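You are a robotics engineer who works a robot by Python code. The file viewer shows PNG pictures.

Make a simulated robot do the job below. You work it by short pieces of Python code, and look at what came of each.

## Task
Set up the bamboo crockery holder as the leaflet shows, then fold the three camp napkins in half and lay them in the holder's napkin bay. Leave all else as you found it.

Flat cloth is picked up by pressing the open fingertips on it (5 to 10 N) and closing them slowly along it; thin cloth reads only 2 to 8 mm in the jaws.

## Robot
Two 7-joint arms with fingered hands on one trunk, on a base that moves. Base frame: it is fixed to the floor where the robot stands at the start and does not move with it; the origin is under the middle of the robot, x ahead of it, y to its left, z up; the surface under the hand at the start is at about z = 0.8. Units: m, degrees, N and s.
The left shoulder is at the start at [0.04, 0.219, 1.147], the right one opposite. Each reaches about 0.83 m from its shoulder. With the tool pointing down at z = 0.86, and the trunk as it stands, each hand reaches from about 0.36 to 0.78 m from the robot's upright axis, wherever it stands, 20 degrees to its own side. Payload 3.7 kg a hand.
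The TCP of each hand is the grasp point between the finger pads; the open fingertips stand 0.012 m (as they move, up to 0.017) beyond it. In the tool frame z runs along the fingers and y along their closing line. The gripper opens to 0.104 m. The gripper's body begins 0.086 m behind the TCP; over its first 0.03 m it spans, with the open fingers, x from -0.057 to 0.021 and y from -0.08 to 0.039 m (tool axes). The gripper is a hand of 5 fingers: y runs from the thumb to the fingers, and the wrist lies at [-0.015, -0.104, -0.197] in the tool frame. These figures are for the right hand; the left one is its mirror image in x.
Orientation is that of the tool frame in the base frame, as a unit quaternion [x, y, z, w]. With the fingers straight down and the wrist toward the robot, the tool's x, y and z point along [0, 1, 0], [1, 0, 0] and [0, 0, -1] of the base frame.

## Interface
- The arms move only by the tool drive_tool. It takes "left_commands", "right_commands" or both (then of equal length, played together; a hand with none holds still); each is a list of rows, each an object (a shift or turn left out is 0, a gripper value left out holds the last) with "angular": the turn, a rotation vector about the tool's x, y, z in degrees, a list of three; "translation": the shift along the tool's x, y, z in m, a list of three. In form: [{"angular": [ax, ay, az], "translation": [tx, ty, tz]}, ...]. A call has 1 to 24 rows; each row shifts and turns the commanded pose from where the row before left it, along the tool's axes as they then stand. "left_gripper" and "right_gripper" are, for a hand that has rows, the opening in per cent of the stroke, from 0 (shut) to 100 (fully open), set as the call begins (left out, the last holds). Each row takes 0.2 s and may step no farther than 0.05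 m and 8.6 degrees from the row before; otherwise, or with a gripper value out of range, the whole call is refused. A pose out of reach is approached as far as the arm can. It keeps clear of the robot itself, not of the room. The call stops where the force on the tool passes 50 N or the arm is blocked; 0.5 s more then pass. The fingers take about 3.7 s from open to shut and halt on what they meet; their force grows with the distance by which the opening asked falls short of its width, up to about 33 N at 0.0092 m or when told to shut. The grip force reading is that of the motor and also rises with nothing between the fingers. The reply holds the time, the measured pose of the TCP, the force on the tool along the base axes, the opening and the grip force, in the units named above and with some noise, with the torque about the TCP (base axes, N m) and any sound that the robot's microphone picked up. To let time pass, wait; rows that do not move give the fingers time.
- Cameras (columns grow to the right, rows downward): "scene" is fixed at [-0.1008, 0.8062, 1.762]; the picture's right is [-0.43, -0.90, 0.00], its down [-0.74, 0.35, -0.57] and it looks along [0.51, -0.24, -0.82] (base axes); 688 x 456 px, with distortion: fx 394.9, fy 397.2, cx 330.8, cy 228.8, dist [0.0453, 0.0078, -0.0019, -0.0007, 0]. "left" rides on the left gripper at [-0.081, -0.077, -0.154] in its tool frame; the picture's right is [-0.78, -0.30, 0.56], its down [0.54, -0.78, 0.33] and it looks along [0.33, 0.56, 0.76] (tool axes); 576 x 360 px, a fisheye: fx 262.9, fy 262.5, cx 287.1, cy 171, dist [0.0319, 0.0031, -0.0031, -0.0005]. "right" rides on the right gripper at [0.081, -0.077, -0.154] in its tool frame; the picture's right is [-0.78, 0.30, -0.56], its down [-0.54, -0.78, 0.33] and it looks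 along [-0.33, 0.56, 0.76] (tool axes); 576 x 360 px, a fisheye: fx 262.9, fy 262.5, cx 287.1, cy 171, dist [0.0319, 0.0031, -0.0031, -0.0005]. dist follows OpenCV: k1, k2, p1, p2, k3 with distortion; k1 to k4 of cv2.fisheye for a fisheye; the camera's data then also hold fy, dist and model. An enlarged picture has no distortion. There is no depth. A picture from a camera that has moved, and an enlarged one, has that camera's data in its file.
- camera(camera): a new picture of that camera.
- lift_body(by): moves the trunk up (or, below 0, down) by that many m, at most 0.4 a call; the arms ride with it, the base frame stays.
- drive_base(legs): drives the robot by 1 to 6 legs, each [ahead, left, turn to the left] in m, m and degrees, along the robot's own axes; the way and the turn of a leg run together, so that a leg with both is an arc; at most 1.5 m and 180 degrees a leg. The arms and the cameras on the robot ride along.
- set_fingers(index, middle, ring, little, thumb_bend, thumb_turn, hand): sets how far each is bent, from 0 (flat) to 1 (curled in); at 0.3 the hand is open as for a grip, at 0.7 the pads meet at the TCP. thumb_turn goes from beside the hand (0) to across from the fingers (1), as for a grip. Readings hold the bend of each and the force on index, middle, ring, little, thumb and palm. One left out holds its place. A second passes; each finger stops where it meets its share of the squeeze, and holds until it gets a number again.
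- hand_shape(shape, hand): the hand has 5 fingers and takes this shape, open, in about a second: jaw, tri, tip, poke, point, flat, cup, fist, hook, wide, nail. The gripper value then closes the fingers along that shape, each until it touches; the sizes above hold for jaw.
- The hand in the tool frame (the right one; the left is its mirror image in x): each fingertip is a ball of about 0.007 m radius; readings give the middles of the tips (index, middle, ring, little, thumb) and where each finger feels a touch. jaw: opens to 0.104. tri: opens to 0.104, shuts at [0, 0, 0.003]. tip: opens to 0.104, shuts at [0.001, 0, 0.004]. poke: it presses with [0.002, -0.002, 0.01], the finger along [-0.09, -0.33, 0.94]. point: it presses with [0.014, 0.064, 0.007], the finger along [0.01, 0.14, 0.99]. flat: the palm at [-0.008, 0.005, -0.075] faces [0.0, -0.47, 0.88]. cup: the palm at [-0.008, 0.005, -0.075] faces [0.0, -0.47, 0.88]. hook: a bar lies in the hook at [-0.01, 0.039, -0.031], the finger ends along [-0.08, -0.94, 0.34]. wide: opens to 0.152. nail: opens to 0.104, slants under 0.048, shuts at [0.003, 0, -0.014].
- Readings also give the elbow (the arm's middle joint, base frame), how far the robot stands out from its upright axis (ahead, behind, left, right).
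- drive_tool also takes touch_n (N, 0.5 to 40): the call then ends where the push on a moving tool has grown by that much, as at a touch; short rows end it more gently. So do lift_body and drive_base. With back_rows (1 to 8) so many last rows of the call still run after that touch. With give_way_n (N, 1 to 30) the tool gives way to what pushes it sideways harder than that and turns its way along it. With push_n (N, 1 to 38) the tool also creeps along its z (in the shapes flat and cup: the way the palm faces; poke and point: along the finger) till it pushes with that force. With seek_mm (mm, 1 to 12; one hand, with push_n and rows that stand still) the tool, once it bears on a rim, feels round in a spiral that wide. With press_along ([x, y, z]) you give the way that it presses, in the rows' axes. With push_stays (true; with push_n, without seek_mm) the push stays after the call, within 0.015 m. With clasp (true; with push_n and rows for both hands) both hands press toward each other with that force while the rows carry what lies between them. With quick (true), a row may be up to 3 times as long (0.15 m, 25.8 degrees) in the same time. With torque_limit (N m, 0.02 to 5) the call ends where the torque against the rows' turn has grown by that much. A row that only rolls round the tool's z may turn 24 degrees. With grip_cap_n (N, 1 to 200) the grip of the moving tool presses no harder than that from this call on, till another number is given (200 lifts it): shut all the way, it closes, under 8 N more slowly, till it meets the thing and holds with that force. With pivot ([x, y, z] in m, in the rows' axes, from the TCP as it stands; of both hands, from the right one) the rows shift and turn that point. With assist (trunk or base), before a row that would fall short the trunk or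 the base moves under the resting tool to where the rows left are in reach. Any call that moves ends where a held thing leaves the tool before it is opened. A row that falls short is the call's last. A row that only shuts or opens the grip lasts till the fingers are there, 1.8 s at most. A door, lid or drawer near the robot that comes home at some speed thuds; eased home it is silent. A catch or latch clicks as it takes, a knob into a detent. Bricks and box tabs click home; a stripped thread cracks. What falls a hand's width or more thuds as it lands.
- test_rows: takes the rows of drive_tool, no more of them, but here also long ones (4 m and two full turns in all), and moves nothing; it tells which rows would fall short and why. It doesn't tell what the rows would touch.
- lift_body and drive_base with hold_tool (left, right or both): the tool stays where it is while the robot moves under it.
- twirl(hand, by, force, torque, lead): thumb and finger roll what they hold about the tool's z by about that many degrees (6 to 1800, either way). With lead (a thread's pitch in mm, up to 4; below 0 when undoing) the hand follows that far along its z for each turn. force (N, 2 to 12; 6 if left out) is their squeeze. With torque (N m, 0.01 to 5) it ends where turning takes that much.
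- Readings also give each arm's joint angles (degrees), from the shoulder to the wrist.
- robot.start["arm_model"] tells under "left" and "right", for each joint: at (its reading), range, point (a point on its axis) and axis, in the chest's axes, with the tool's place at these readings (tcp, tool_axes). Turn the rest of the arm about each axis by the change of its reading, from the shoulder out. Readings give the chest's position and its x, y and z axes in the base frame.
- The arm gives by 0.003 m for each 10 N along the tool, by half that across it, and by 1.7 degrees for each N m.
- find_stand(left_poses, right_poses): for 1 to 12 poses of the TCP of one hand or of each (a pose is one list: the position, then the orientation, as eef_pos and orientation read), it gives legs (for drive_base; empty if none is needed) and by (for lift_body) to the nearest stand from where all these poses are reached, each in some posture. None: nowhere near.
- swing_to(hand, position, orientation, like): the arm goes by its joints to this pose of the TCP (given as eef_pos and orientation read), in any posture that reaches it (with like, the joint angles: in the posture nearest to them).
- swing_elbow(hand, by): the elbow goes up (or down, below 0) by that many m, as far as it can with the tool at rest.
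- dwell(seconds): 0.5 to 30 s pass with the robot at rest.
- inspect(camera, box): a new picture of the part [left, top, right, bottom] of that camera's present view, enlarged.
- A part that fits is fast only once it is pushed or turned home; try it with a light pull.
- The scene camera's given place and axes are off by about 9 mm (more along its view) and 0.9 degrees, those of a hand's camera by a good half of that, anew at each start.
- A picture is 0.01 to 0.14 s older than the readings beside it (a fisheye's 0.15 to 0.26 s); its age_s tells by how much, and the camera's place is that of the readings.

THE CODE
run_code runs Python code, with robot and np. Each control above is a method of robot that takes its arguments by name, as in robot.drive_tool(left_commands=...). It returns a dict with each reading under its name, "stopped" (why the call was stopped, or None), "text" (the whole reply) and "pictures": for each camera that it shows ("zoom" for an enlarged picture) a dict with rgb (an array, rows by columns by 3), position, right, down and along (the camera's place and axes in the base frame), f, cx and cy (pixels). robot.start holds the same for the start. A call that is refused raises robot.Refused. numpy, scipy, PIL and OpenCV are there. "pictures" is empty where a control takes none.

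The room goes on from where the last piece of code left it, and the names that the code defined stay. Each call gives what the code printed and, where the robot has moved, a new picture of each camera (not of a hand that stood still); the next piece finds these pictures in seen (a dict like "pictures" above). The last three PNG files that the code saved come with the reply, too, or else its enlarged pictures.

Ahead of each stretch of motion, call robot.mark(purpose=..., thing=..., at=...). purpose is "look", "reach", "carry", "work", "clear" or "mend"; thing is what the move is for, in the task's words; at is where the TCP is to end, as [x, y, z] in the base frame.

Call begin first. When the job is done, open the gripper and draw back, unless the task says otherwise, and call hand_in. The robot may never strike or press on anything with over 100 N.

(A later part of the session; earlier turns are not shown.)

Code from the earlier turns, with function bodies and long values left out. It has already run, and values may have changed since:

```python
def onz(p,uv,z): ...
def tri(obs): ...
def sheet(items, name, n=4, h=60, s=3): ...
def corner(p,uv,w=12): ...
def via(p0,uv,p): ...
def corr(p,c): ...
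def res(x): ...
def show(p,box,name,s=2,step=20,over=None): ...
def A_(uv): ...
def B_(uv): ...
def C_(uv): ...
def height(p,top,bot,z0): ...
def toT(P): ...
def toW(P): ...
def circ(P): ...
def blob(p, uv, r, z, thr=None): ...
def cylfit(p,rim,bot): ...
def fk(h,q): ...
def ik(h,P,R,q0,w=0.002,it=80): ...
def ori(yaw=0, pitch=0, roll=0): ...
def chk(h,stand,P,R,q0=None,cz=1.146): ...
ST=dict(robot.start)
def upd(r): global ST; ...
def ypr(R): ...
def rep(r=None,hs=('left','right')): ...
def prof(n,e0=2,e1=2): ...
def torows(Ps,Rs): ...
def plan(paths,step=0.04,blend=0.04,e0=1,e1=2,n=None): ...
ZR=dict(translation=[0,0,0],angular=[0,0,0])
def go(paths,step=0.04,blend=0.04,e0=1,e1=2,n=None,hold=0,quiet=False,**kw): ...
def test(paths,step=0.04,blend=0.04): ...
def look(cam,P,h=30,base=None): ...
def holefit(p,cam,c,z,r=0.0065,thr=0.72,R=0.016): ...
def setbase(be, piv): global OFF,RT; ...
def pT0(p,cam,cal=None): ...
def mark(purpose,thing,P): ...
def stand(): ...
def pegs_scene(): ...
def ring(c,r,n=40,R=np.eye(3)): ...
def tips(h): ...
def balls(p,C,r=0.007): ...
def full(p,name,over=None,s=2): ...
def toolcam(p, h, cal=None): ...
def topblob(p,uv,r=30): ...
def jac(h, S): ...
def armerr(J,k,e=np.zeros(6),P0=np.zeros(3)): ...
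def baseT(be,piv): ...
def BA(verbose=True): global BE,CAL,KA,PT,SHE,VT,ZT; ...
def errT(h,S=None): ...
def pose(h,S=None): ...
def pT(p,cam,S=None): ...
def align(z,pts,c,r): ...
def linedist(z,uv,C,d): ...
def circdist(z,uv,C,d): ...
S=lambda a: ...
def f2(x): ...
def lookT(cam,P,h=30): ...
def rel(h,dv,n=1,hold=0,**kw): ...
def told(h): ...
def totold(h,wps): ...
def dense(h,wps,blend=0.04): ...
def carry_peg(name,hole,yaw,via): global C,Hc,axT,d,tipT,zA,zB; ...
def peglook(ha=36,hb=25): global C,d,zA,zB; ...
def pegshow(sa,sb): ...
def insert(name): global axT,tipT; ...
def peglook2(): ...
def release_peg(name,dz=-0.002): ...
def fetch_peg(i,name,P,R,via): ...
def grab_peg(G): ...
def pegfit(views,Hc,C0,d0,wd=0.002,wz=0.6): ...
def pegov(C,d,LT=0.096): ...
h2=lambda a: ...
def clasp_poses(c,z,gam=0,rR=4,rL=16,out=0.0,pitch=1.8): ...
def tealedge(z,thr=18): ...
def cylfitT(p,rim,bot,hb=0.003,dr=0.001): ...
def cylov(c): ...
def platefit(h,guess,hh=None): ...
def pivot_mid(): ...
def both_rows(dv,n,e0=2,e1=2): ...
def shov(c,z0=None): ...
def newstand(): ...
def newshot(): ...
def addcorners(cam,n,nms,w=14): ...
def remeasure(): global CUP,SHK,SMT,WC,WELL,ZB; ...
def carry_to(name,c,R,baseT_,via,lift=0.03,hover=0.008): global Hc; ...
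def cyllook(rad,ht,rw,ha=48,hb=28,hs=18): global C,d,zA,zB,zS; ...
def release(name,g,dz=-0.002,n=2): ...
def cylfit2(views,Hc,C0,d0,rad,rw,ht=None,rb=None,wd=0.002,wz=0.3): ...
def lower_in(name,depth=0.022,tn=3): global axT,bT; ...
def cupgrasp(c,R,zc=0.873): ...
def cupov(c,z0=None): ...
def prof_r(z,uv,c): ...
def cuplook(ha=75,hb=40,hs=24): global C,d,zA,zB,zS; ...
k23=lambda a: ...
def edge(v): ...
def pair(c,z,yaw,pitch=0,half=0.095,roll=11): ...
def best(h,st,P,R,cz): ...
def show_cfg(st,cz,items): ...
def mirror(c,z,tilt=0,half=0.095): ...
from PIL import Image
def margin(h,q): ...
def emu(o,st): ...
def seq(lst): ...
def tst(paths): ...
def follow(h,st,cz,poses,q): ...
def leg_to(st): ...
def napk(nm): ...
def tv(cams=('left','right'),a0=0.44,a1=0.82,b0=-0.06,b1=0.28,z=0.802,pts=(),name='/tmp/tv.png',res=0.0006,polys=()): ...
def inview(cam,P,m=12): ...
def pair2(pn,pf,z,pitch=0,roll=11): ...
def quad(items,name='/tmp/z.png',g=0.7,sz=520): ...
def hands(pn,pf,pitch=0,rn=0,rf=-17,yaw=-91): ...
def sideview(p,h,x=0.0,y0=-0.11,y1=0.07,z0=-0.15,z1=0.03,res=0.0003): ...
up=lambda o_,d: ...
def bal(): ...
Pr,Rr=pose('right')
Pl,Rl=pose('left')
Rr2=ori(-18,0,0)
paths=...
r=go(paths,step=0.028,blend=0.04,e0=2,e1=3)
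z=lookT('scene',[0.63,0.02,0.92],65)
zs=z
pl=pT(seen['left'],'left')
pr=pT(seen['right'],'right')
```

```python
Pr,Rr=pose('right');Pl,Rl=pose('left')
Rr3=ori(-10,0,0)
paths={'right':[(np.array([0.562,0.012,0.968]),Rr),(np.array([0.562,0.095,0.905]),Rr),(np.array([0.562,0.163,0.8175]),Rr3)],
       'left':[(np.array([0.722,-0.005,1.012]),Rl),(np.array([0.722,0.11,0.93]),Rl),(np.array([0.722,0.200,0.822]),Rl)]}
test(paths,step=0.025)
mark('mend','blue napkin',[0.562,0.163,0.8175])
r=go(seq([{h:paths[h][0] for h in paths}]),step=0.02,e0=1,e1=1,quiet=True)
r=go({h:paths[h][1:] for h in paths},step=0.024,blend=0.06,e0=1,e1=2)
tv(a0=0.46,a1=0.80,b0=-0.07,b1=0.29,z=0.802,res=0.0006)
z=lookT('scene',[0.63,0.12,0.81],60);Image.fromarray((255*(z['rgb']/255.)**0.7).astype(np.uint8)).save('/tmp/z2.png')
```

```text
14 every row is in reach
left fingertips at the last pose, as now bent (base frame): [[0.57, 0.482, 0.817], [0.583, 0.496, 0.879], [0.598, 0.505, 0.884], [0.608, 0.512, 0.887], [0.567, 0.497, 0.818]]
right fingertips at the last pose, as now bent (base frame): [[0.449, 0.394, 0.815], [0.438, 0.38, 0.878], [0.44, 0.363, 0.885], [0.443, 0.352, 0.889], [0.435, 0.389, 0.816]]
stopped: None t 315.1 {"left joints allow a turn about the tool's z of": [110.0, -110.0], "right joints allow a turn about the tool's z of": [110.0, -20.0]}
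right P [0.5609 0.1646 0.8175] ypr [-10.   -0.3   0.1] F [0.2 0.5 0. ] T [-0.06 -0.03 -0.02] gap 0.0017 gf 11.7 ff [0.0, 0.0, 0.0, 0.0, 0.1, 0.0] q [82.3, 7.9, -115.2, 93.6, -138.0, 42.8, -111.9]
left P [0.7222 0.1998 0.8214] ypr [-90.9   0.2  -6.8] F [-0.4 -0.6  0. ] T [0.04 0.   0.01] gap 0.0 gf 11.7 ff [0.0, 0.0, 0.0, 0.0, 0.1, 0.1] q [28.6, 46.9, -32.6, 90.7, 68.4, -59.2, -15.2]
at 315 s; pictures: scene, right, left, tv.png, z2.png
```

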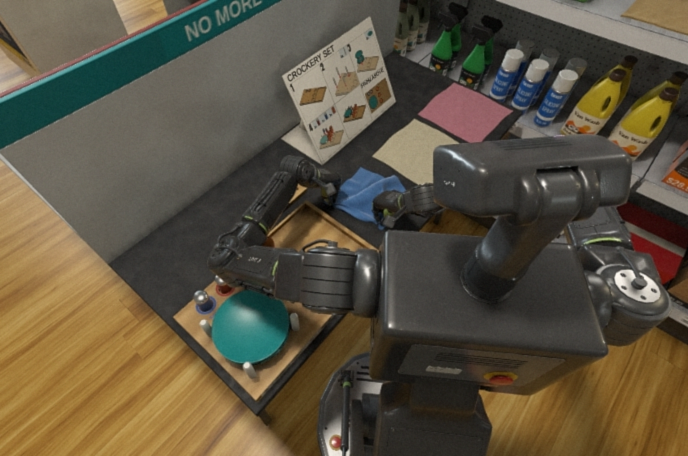

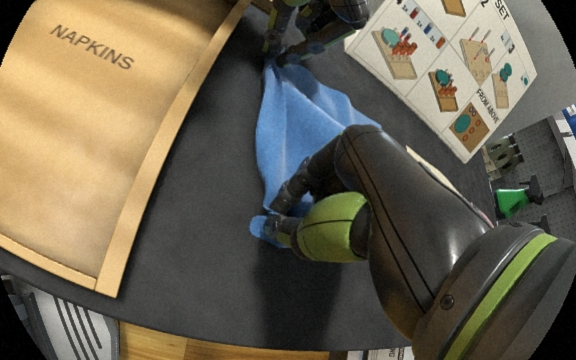

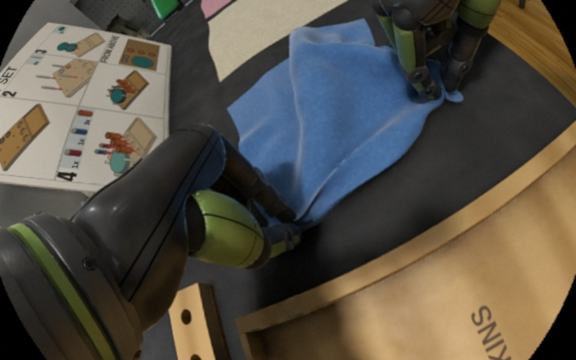

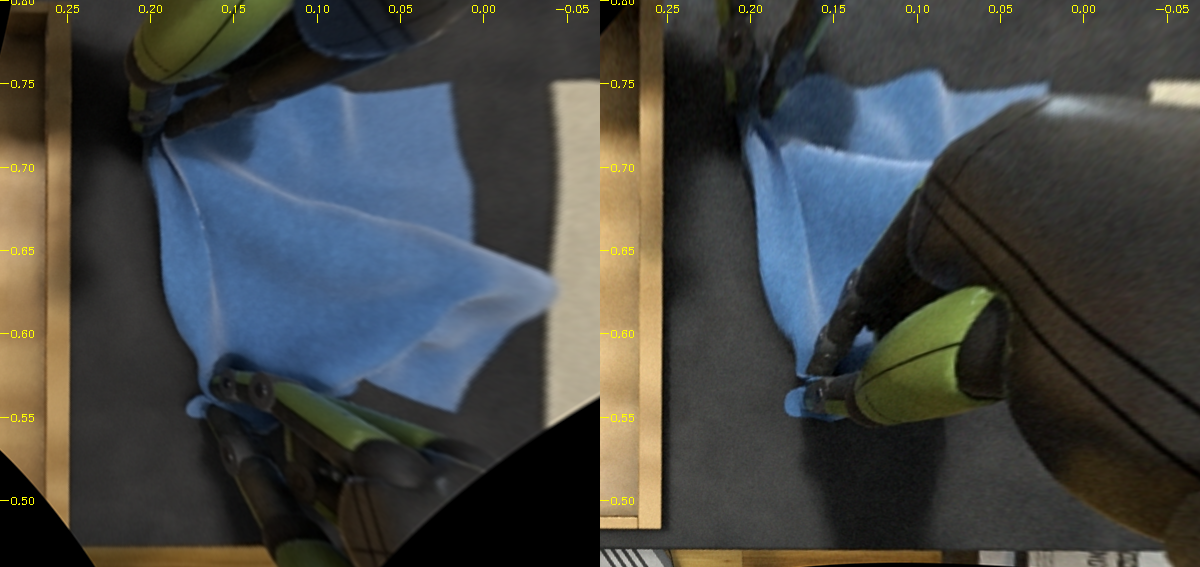

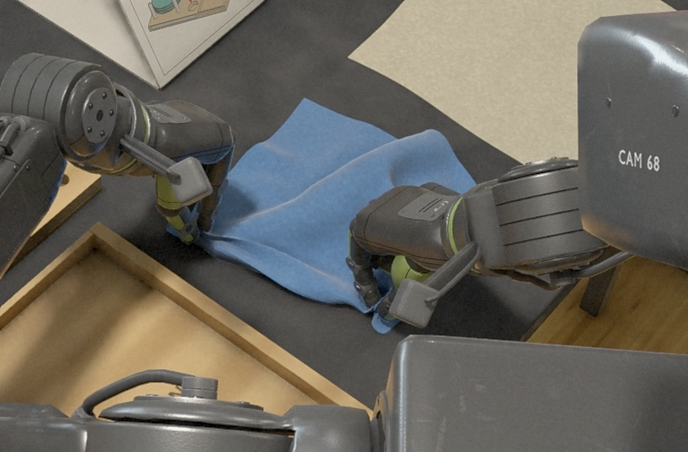

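```python
Pr,Rr=pose('right')
mark('mend','blue napkin',[0.54,0.165,0.813])
r=rel('right',[0,0,-0.003],n=1,hold=4,push_n=3)
r=rel('right',Rr[:,1]*np.array([-1,-1,0])*0.024,n=10,hold=1,push_n=3,right_gripper=50)
Pr,Rr=pose('right')
r=go({'right':[(Pr+[0,0,0.02],Rr),(Pr+[-0.02,-0.02,0.075],Rr)]},step=0.025,blend=0.015,e0=1,e1=1)
tv(a0=0.46,a1=0.80,b0=-0.07,b1=0.29,z=0.802,res=0.0006)
z=lookT('scene',[0.61,0.11,0.81],55);Image.fromarray((255*(z['rgb']/255.)**0.7).astype(np.uint8)).save('/tmp/z2.png')
```

```text
stopped: None t 316.3 {'left_mean force': [-0.18, -0.7, 0.1], 'right_mean force': [-0.65, 0.62, 3.44], "right joints allow a turn about the tool's z of": [110.0, -20.0]}
right P [0.5611 0.164  0.8138] ypr [-10.   -0.2   0. ] F [-0.7  0.9  3.9] T [-0.06 -0.04 -0.01] gap 0.0017 gf 12.4 ff [0.0, 0.0, 0.0, 0.0, 0.1, 0.0] q [81.7, 7.8, -115.4, 93.0, -138.5, 42.4, -111.9]
stopped: None t 319.0 {"right joints allow a turn about the tool's z of": [120.0, -30.0]}
right P [0.538  0.1681 0.8134] ypr [-10.   0.   0.] F [ 2.1 -0.2  3.8] T [-0.08 -0.14 -0.02] gap 0.053 gf 0.0 ff [0.0, 0.0, 0.0, 0.0, 0.0, 0.0] q [81.1, 11.3, -115.4, 98.9, -142.8, 44.7, -109.1]
stopped: None t 320.4 {"right joints allow a turn about the tool's z of": [320.0, -20.0]}
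right P [0.5172 0.1476 0.8875] ypr [-10.   -0.   -0.1] F [ 0.2  0.4 -0.3] T [-0.05  0.   -0.02] gap 0.0509 gf 0.1 ff [0.0, 0.0, 0.0, 0.0, 0.0, 0.0] q [91.6, 17.9, -113.3, 108.4, -132.7, 46.3, -113.0]
at 320 s; pictures: scene, right, tv.png, z2.png
```

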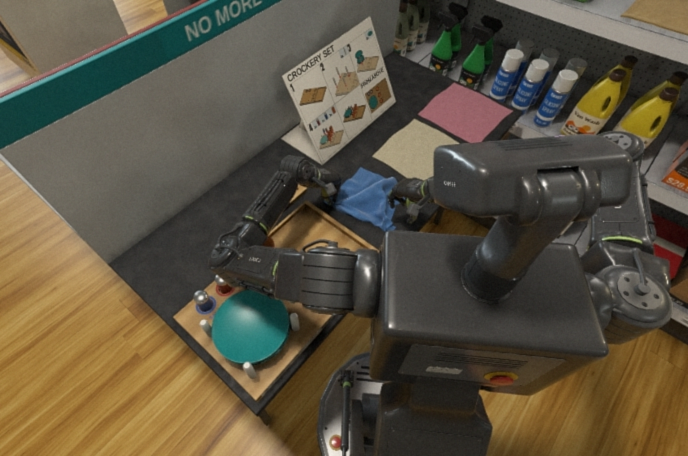

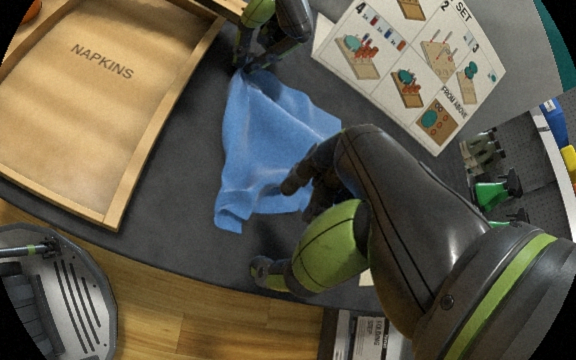

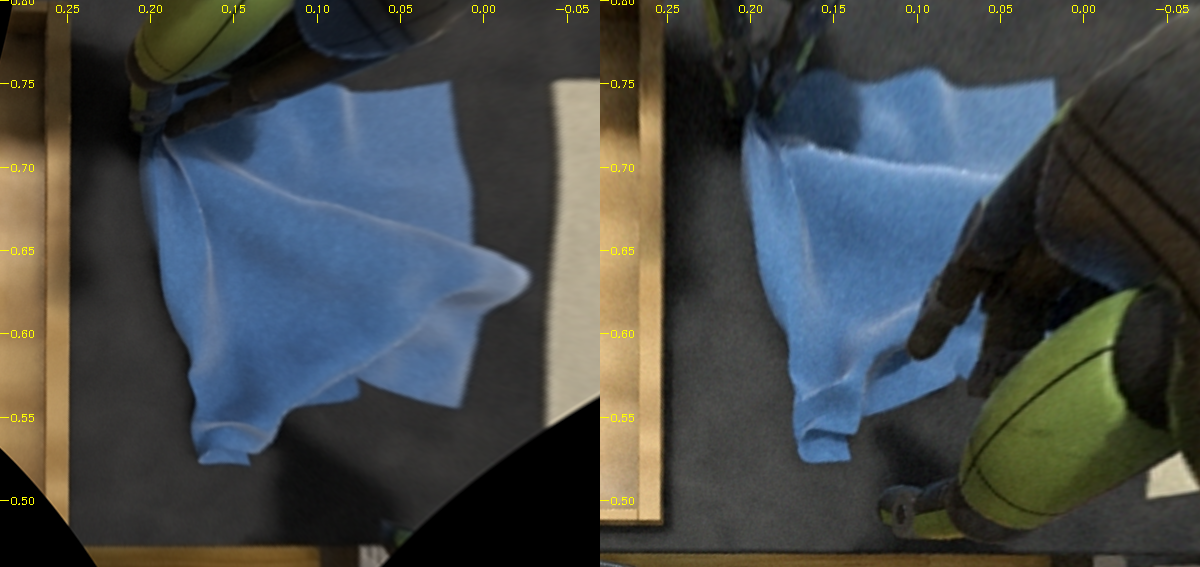

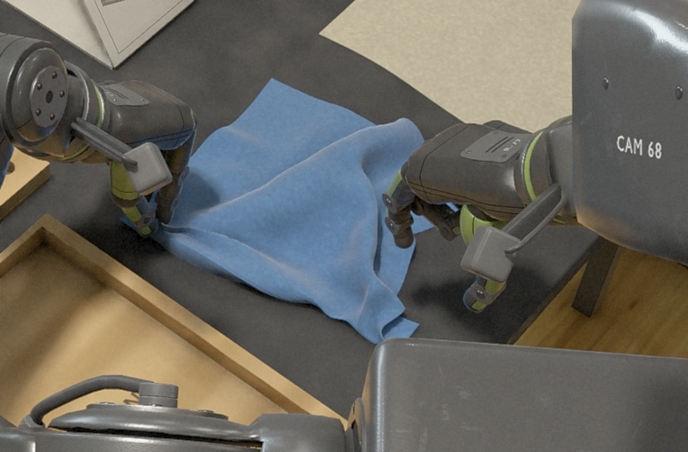

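```python
Pr,Rr=pose('right');Pl,Rl=pose('left')
Rr2=ori(-75,-8,0)
tip=np.array([0.566,0.021,0.8125]);Pt=tip-Rr2@np.array([0.002,0.003,0.0045])
mark('mend','blue napkin',Pt)
paths={'right':[(Pt+[-0.01,0.01,0.06],Rr2),(Pt,Rr2)]}
r=go(paths,step=0.04,blend=0.03,e0=1,e1=3,right_gripper=0,quiet=True)
r=upd(robot.drive_tool(right_commands=[ZR]*5,push_n=4));rep(r,['right']);print(tips('right')[[0,4]])
z=lookT('left',tips('right')[0],30);Image.fromarray((255*(z['rgb']/255.)**0.7).astype(np.uint8)).save('/tmp/z.png')
r=rel('right',[-0.048,-0.028,0],n=7,push_n=4);print(toT(ST['left_contact_force']))
tv(a0=0.46,a1=0.80,b0=-0.07,b1=0.29,z=0.802,res=0.0006)
z=lookT('scene',[0.61,0.11,0.81],55);Image.fromarray((255*(z['rgb']/255.)**0.7).astype(np.uint8)).save('/tmp/z2.png')
```

```text
stopped: None t 325.0 {'left_mean force': [0.06, -0.39, 0.24], 'right_mean force': [0.45, -0.14, 1.57], "right joints allow a turn about the tool's z of": [40.0, -60.0]}
right P [0.5656 0.0235 0.8111] ypr [-74.7  -8.2   0.2] F [ 1.4 -0.6  2.7] T [-0.09 -0.03 -0.01] gap 0.0 gf 12.0 ff [0.1, 0.0, 0.0, 0.1, 0.0, 0.0] q [79.2, 1.0, -108.7, 65.3, -122.9, 68.8, -82.3]
[[0.5686 0.0254 0.8081]
 [0.5609 0.0308 0.8093]]
stopped: None t 326.8 {"right joints allow a turn about the tool's z of": [60.0, -50.0]}
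right P [ 0.5171 -0.0022  0.8107] ypr [-74.7  -8.2   0.3] F [2.7 2.  4.3] T [-0.04 -0.05 -0.02] gap 0.0 gf 11.9 ff [0.0, 0.0, 0.0, 0.1, 0.0, 0.1] q [80.7, 10.7, -110.1, 75.7, -124.8, 67.6, -80.6]
[-0.3011 -0.4115  0.2   ]
at 327 s; pictures: scene, right, z.png, tv.png, z2.png
```

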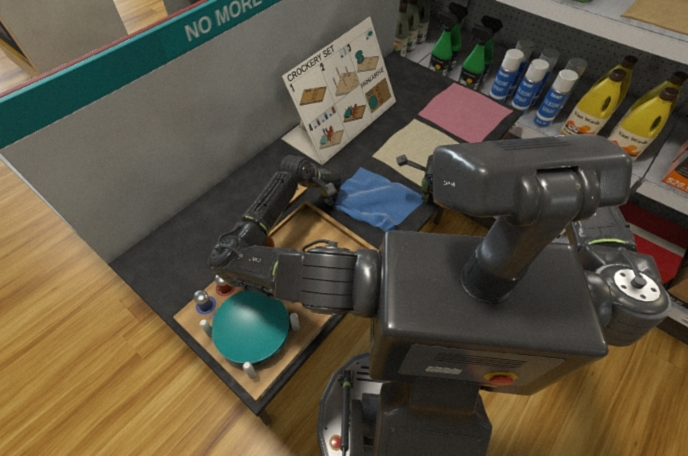

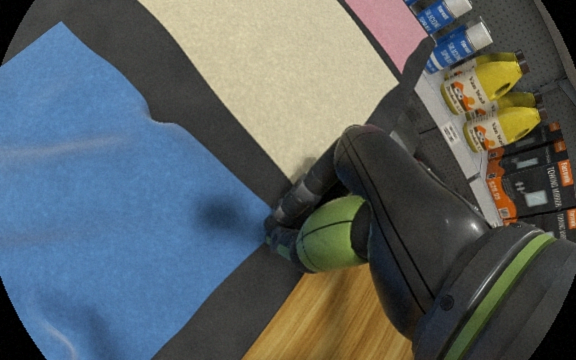

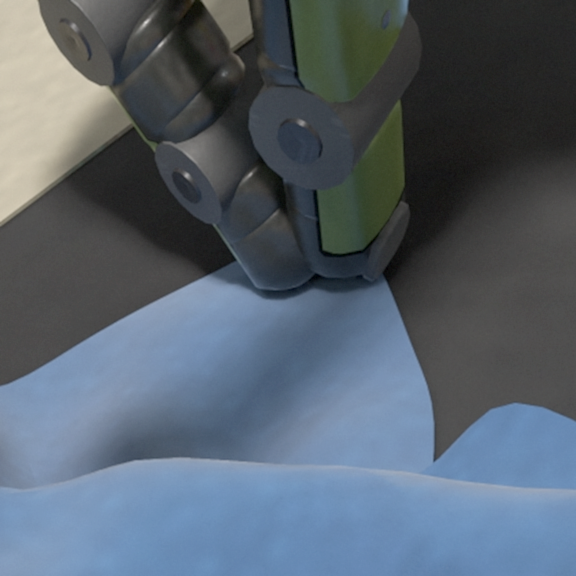

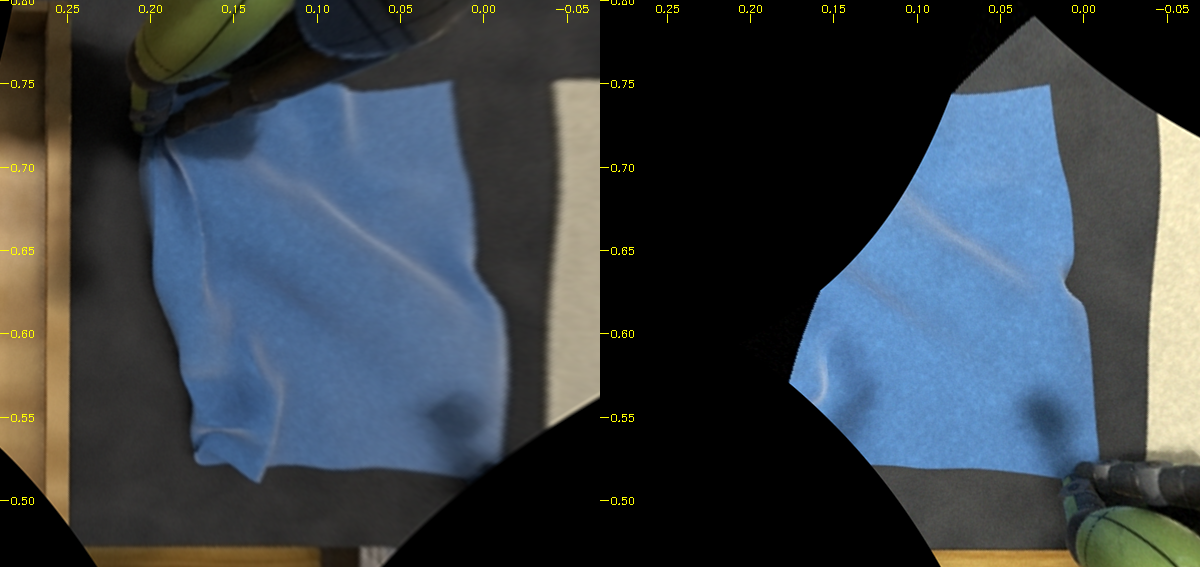

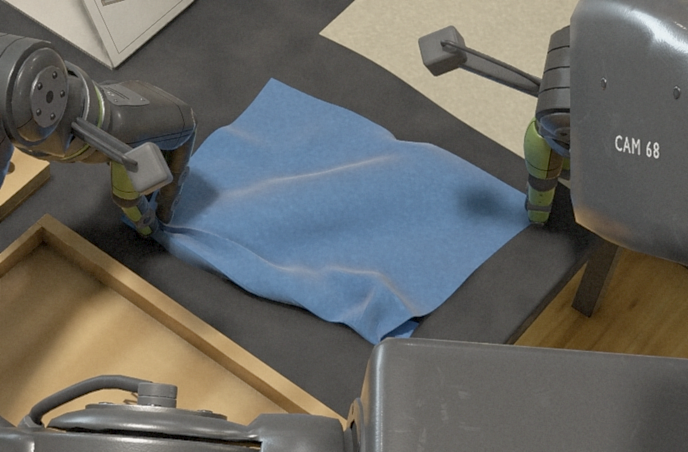

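```python
Pr,Rr=pose('right');Pl,Rl=pose('left')
Rr2=ori(-94,-0.4,2);Rl2=ori(-87,-0.2,-9)
tr=np.array([0.538,0.099,0.84]);tl=np.array([0.725,0.125,0.84])
mark('clear','blue napkin',Pl+[0,0,0.03])
r=go({'left':[(Pl+[0,-0.006,0.008],Rl)],'right':[(Pr+[0,0,0.02],Rr)]},n=4,e0=1,e1=0,left_gripper=62,right_gripper=58,quiet=True)
paths={'right':[(np.array([0.528,0.05,0.86]),ori(-85,-4,1)),(tr+[0,0,0.015],Rr2),(tr,Rr2)],'left':[(Pl+[0,-0.012,0.04],Rl),(tl+[0,0.01,0.025],Rl2),(tl,Rl2)]}
mark('reach','blue napkin',tr-[0,0,0.027])
r=go(paths,step=0.025,blend=0.02,e0=0,e1=2)
for h in ('left','right'): print(h,tips(h)[[0,4]])
tv(a0=0.46,a1=0.80,b0=-0.05,b1=0.25,z=0.802,res=0.0005,pts=[t for h in ('left','right') for t in tips(h)[[0,4]]])
z=lookT('scene',[0.61,0.11,0.81],55);Image.fromarray((255*(z['rgb']/255.)**0.7).astype(np.uint8)).save('/tmp/z2.png')
```

```text
stopped: None t 330.1 {"left joints allow a turn about the tool's z of": [60.0, -150.0], "right joints allow a turn about the tool's z of": [60.0, -100.0]}
right P [0.5386 0.0992 0.8404] ypr [-94.2  -0.8   1.9] F [ 0.1  0.4 -0.2] T [-0.08  0.02 -0.01] gap 0.061 gf 0.0 ff [0.0, 0.0, 0.0, 0.0, 0.0, 0.0] q [77.1, -2.5, -104.4, 81.0, -130.5, 95.1, -51.0]
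left P [0.7241 0.1251 0.8402] ypr [-87.1  -0.4  -8.8] F [-0.1 -0.4  0.3] T [ 0.07 -0.01 -0.01] gap 0.0636 gf 0.1 ff [0.0, 0.0, 0.1, 0.0, 0.1, 0.0] q [40.4, 36.1, -36.1, 78.8, 63.6, -63.3, -10.9]
left [[0.7265 0.0857 0.8362]
 [0.7213 0.1665 0.8377]]
right [[0.5358 0.0618 0.8362]
 [0.5416 0.137  0.838 ]]
at 330 s; pictures: scene, right, left, tv.png, z2.png
```

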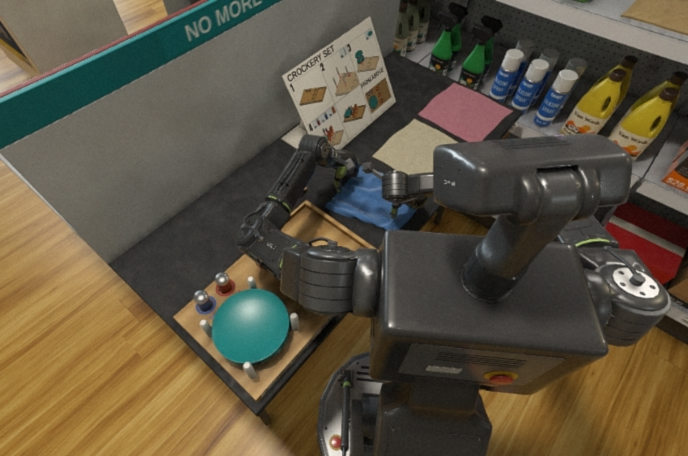

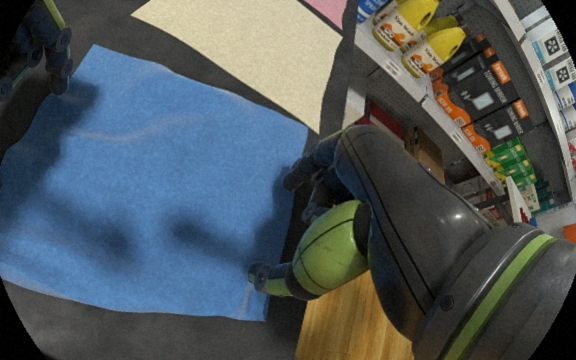

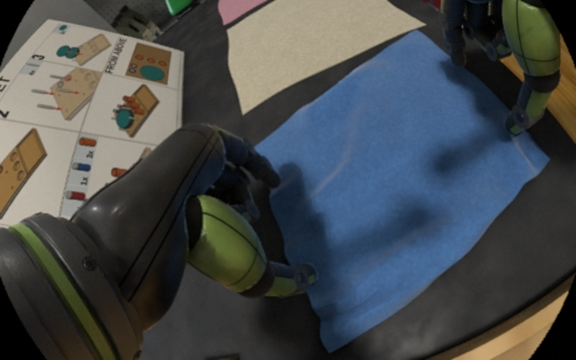

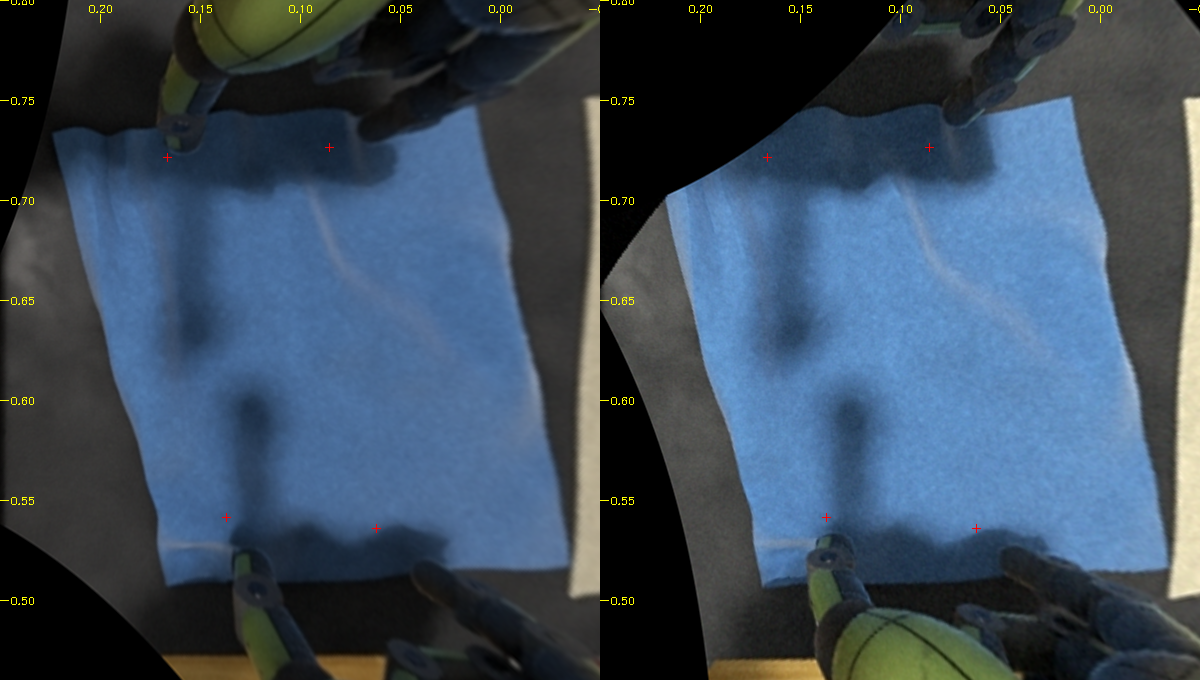

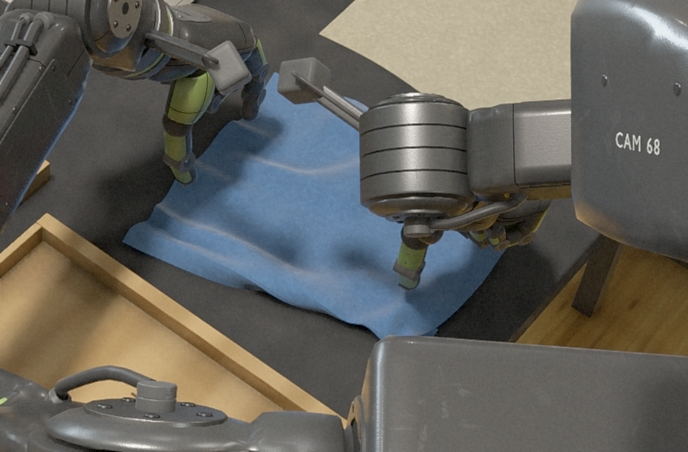

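```python
Rr2=ori(-87,-0.3,2);Rl2=ori(-86,-0.2,-8)
tr=np.array([0.537,0.081,0.817]);tl=np.array([0.721,0.113,0.817])
r=go({'right':[(tr+[0,0,0.012],Rr2),(tr,Rr2)],'left':[(tl+[0,0,0.012],Rl2),(tl,Rl2)]},step=0.012,blend=0.008,e0=1,e1=2,left_gripper=58,right_gripper=58,quiet=True)
T0={'left':np.array([0.06,0,-0.01]),'right':np.array([-0.07,0.03,-0.02])};F0={'left':np.array([0.,-0.4,0.2]),'right':np.array([0.3,0.4,-0.3])}
r=upd(robot.drive_tool(left_commands=[ZR]*7,right_commands=[ZR]*7,push_n=7));rep(r);bal()
tv(a0=0.46,a1=0.80,b0=-0.05,b1=0.25,z=0.802,res=0.0005,pts=[t for h in ('left','right') for t in tips(h)[[0,4]]])
```

```text
stopped: None t 333.5 {'left_mean force': [0.58, -0.3, 4.77], 'right_mean force': [-0.44, 0.55, 5.13], 'right_touch': [[0.0025, 0.0403, 0.0117], None, None, None, None], "left joints allow a turn about the tool's z of": [60.0, -140.0], "right joints allow a turn about the tool's z of": [60.0, -100.0]}
left P [0.7209 0.112  0.8129] ypr [-86.   -0.2  -8. ] F [ 0.5 -0.9  7.7] T [ 0.34 -0.   -0.02] gap 0.0619 gf 0.1 ff [0.0, 0.1, 0.1, 0.1, 0.1, 0.1] q [39.9, 33.0, -37.4, 74.3, 60.9, -59.4, -11.8]
right P [0.5373 0.0803 0.8124] ypr [-87.2  -0.2   2.1] F [-1.   1.7  8.5] T [-0.25  0.04 -0.02] gap 0.0605 gf 0.0 ff [2.5, 0.0, 0.0, 0.1, 0.0, 0.0] q [74.7, 0.2, -106.6, 79.9, -135.9, 87.9, -56.9]
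left Fz 7.5 load at b+0.038 [[0.7227, 0.0746, 0.8088], [0.7173, 0.1498, 0.81]] None [0.47, 0.93, 0.95, 0.96, 0.44, 1.0]
right Fz 8.8 load at b-0.022 [[0.5391, 0.0435, 0.8083], [0.5354, 0.1195, 0.8091]] [[0.0025, 0.0403, 0.0117], None, None, None, None] [0.47, 0.93, 0.95, 0.96, 0.46, 1.0]
at 334 s; pictures: scene, right, left, tv.png
```

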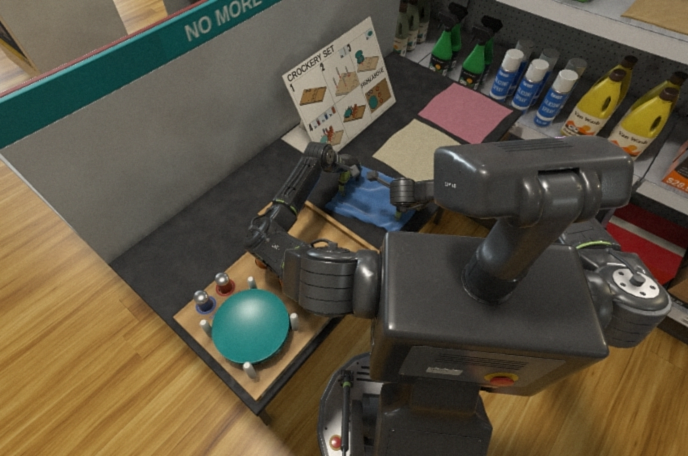

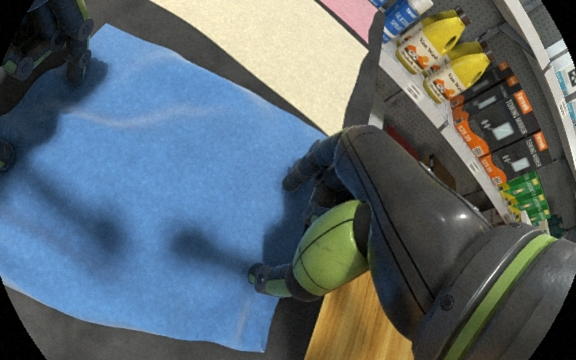

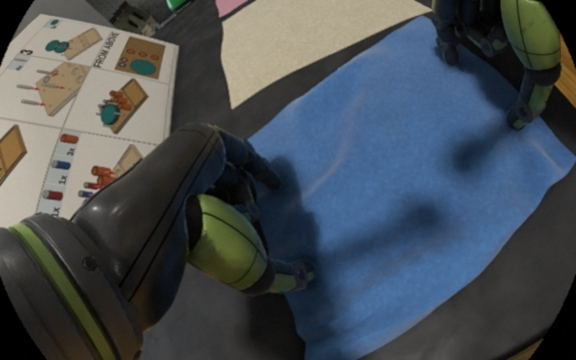

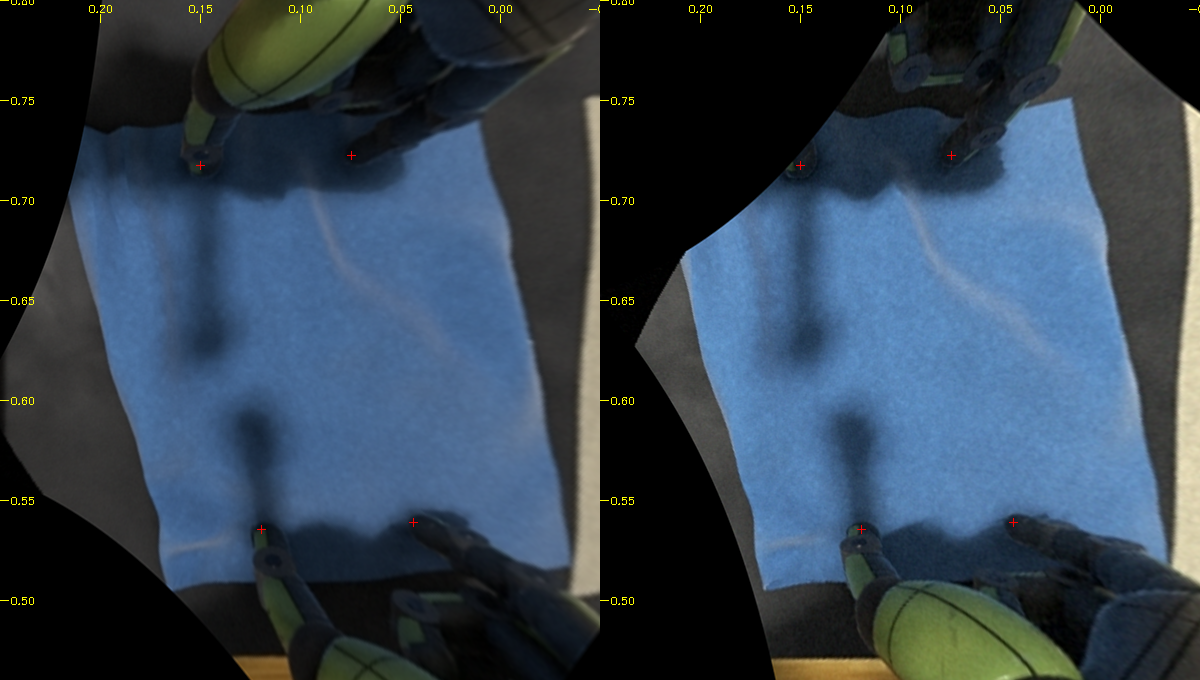

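```python
mark('work','blue napkin',pose('right')[0])
rl=[dict(translation=[0,0,0],angular=[0.65,0,0])]+[ZR]*16;rr=[dict(translation=[0,0,0],angular=[-0.3,0,0])]+[ZR]*16
r=upd(robot.drive_tool(left_commands=rl,right_commands=rr,push_n=6.5,left_gripper=0,right_gripper=0,grip_cap_n=12));rep(r);bal()
tv(a0=0.46,a1=0.80,b0=-0.05,b1=0.25,z=0.802,res=0.0005,pts=[t for h in ('left','right') for t in tips(h)[[0,4]]])
quad([('left',pose('left')[0],50),('right',pose('left')[0],30),('left',pose('right')[0],30),('right',pose('right')[0],50)],g=0.6,sz=520)
```

```text
stopped: None t 337.4 {'left_mean force': [-0.39, -0.41, 6.29], 'right_mean force': [1.36, -1.31, 6.73], 'right_touch': [[0.0022, 0.0209, 0.0146], None, None, None, None], "left joints allow a turn about the tool's z of": [50.0, -140.0], "right joints allow a turn about the tool's z of": [60.0, -100.0]}
left P [0.7193 0.1111 0.811 ] ypr [-86.   -0.3  -8.4] F [-0.2 -0.8  5.9] T [ 0.05  0.02 -0.01] gap 0.0118 gf 11.7 ff [0.0, 0.1, 0.0, 0.0, 0.0, 0.0] q [39.8, 32.8, -37.3, 74.1, 61.0, -59.5, -11.7]
right P [0.5378 0.0766 0.8141] ypr [-87.1   1.3   2.3] F [ 0.4 -4.9  8.5] T [-0.37 -0.03  0.  ] gap 0.0298 gf 3.0 ff [5.4, 0.1, 0.0, 0.0, 0.0, 0.0] q [75.0, 0.0, -107.1, 80.1, -136.8, 88.4, -56.4]
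left Fz 5.7 load at b-0.000 [[0.7179, 0.1039, 0.8093], [0.7169, 0.1173, 0.8104]] None [0.71, 1.0, 1.0, 1.0, 0.67, 1.0]
right Fz 8.8 load at b-0.027 [[0.539, 0.0584, 0.8082], [0.5359, 0.114, 0.8105]] [[0.0022, 0.0209, 0.0146], None, None, None, None] [0.58, 0.93, 0.95, 0.96, 0.5, 1.0]
at 338 s; pictures: scene, right, left, tv.png, z.png
```

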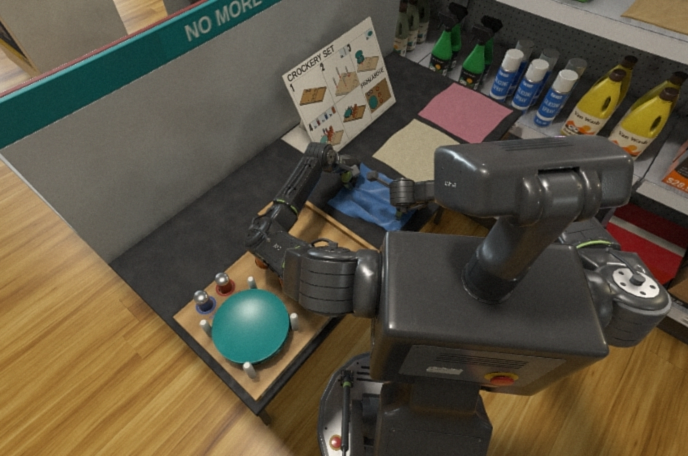

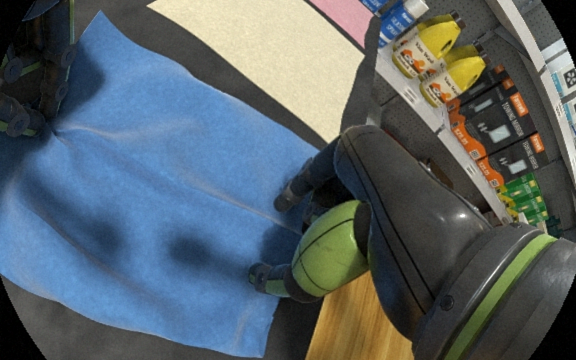

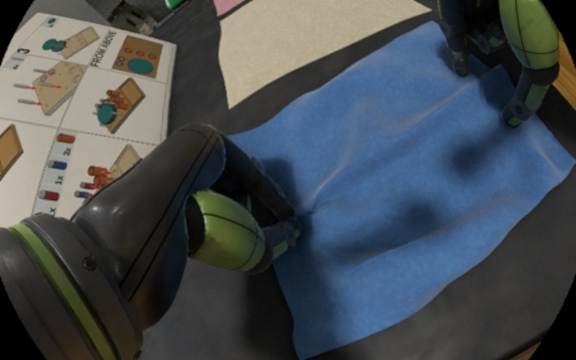

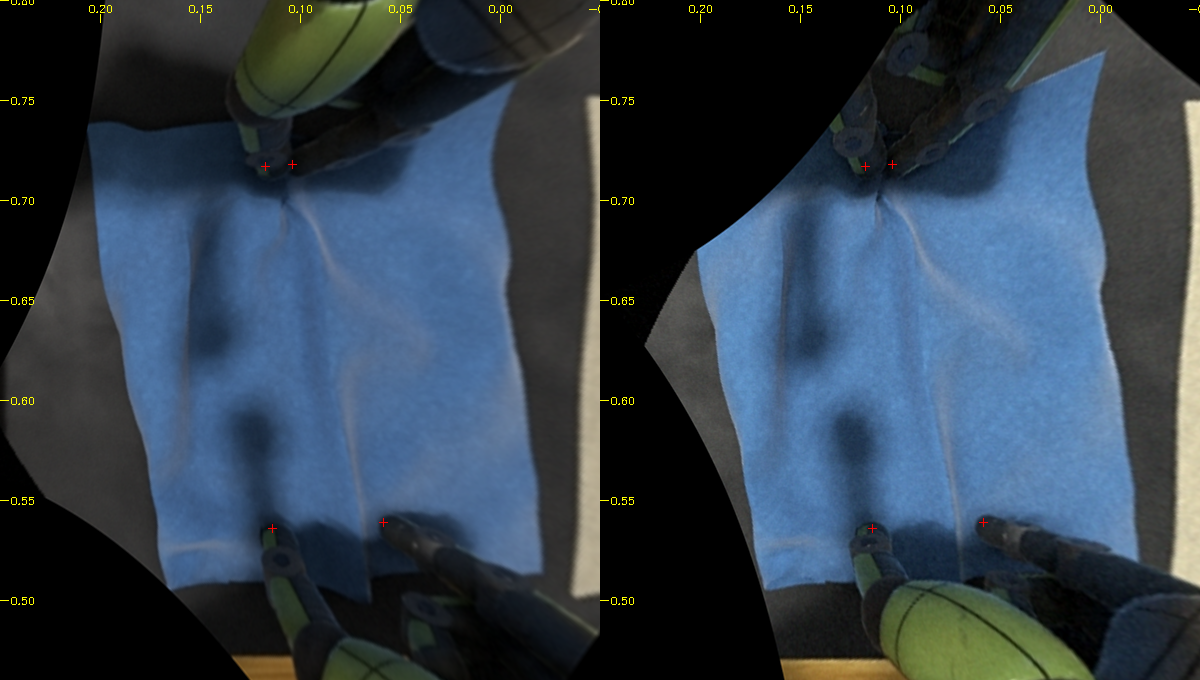

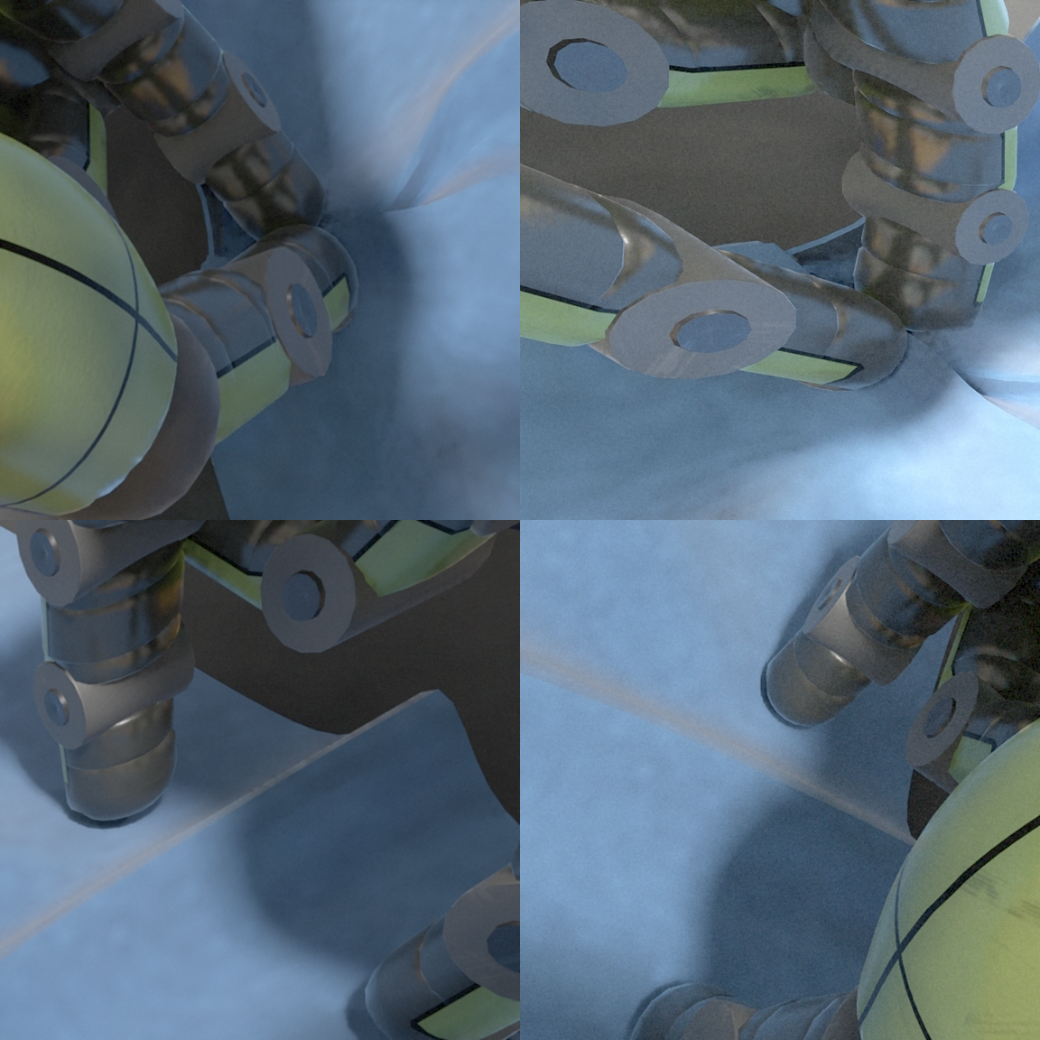

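```python
rr=[dict(translation=[0,-0.001,-0.0012],angular=[-0.9,0,0])]+[ZR]*12
r=upd(robot.drive_tool(right_commands=rr,push_n=4,right_gripper=0,grip_cap_n=12));rep(r,['right']);bal()
tv(a0=0.46,a1=0.80,b0=-0.05,b1=0.25,z=0.802,res=0.0005,pts=[t for h in ('left','right') for t in tips(h)[[0,4]]])
quad([('scene',pose('left')[0],28),('right',pose('left')[0]+[0,-0.04,0],45),('left',pose('right')[0],30),('right',pose('right')[0],50)],g=0.6,sz=520)
```

```text
stopped: None t 340.3 {'left_mean force': [-1.8, -1.87, 6.27], 'right_mean force': [0.71, 1.8, 3.9], "right joints allow a turn about the tool's z of": [60.0, -100.0]}
right P [0.5375 0.0826 0.8126] ypr [-86.9   1.    2.2] F [1.6 1.7 4.1] T [-0.    0.01 -0.01] gap 0.006 gf 11.6 ff [0.1, 0.1, 0.0, 0.0, 0.0, 0.0] q [74.8, -0.3, -107.3, 80.5, -136.8, 88.6, -56.0]
left Fz 6.1 load at b-0.002 [[0.7176, 0.104, 0.8096], [0.7176, 0.1177, 0.8108]] None [0.71, 1.0, 1.0, 1.0, 0.68, 1.0]
right Fz 4.4 load at b+0.012 [[0.5402, 0.089, 0.8126], [0.5358, 0.1018, 0.8106]] None [0.73, 1.0, 1.0, 1.0, 0.59, 1.0]
at 340 s; pictures: scene, right, tv.png, z.png
```

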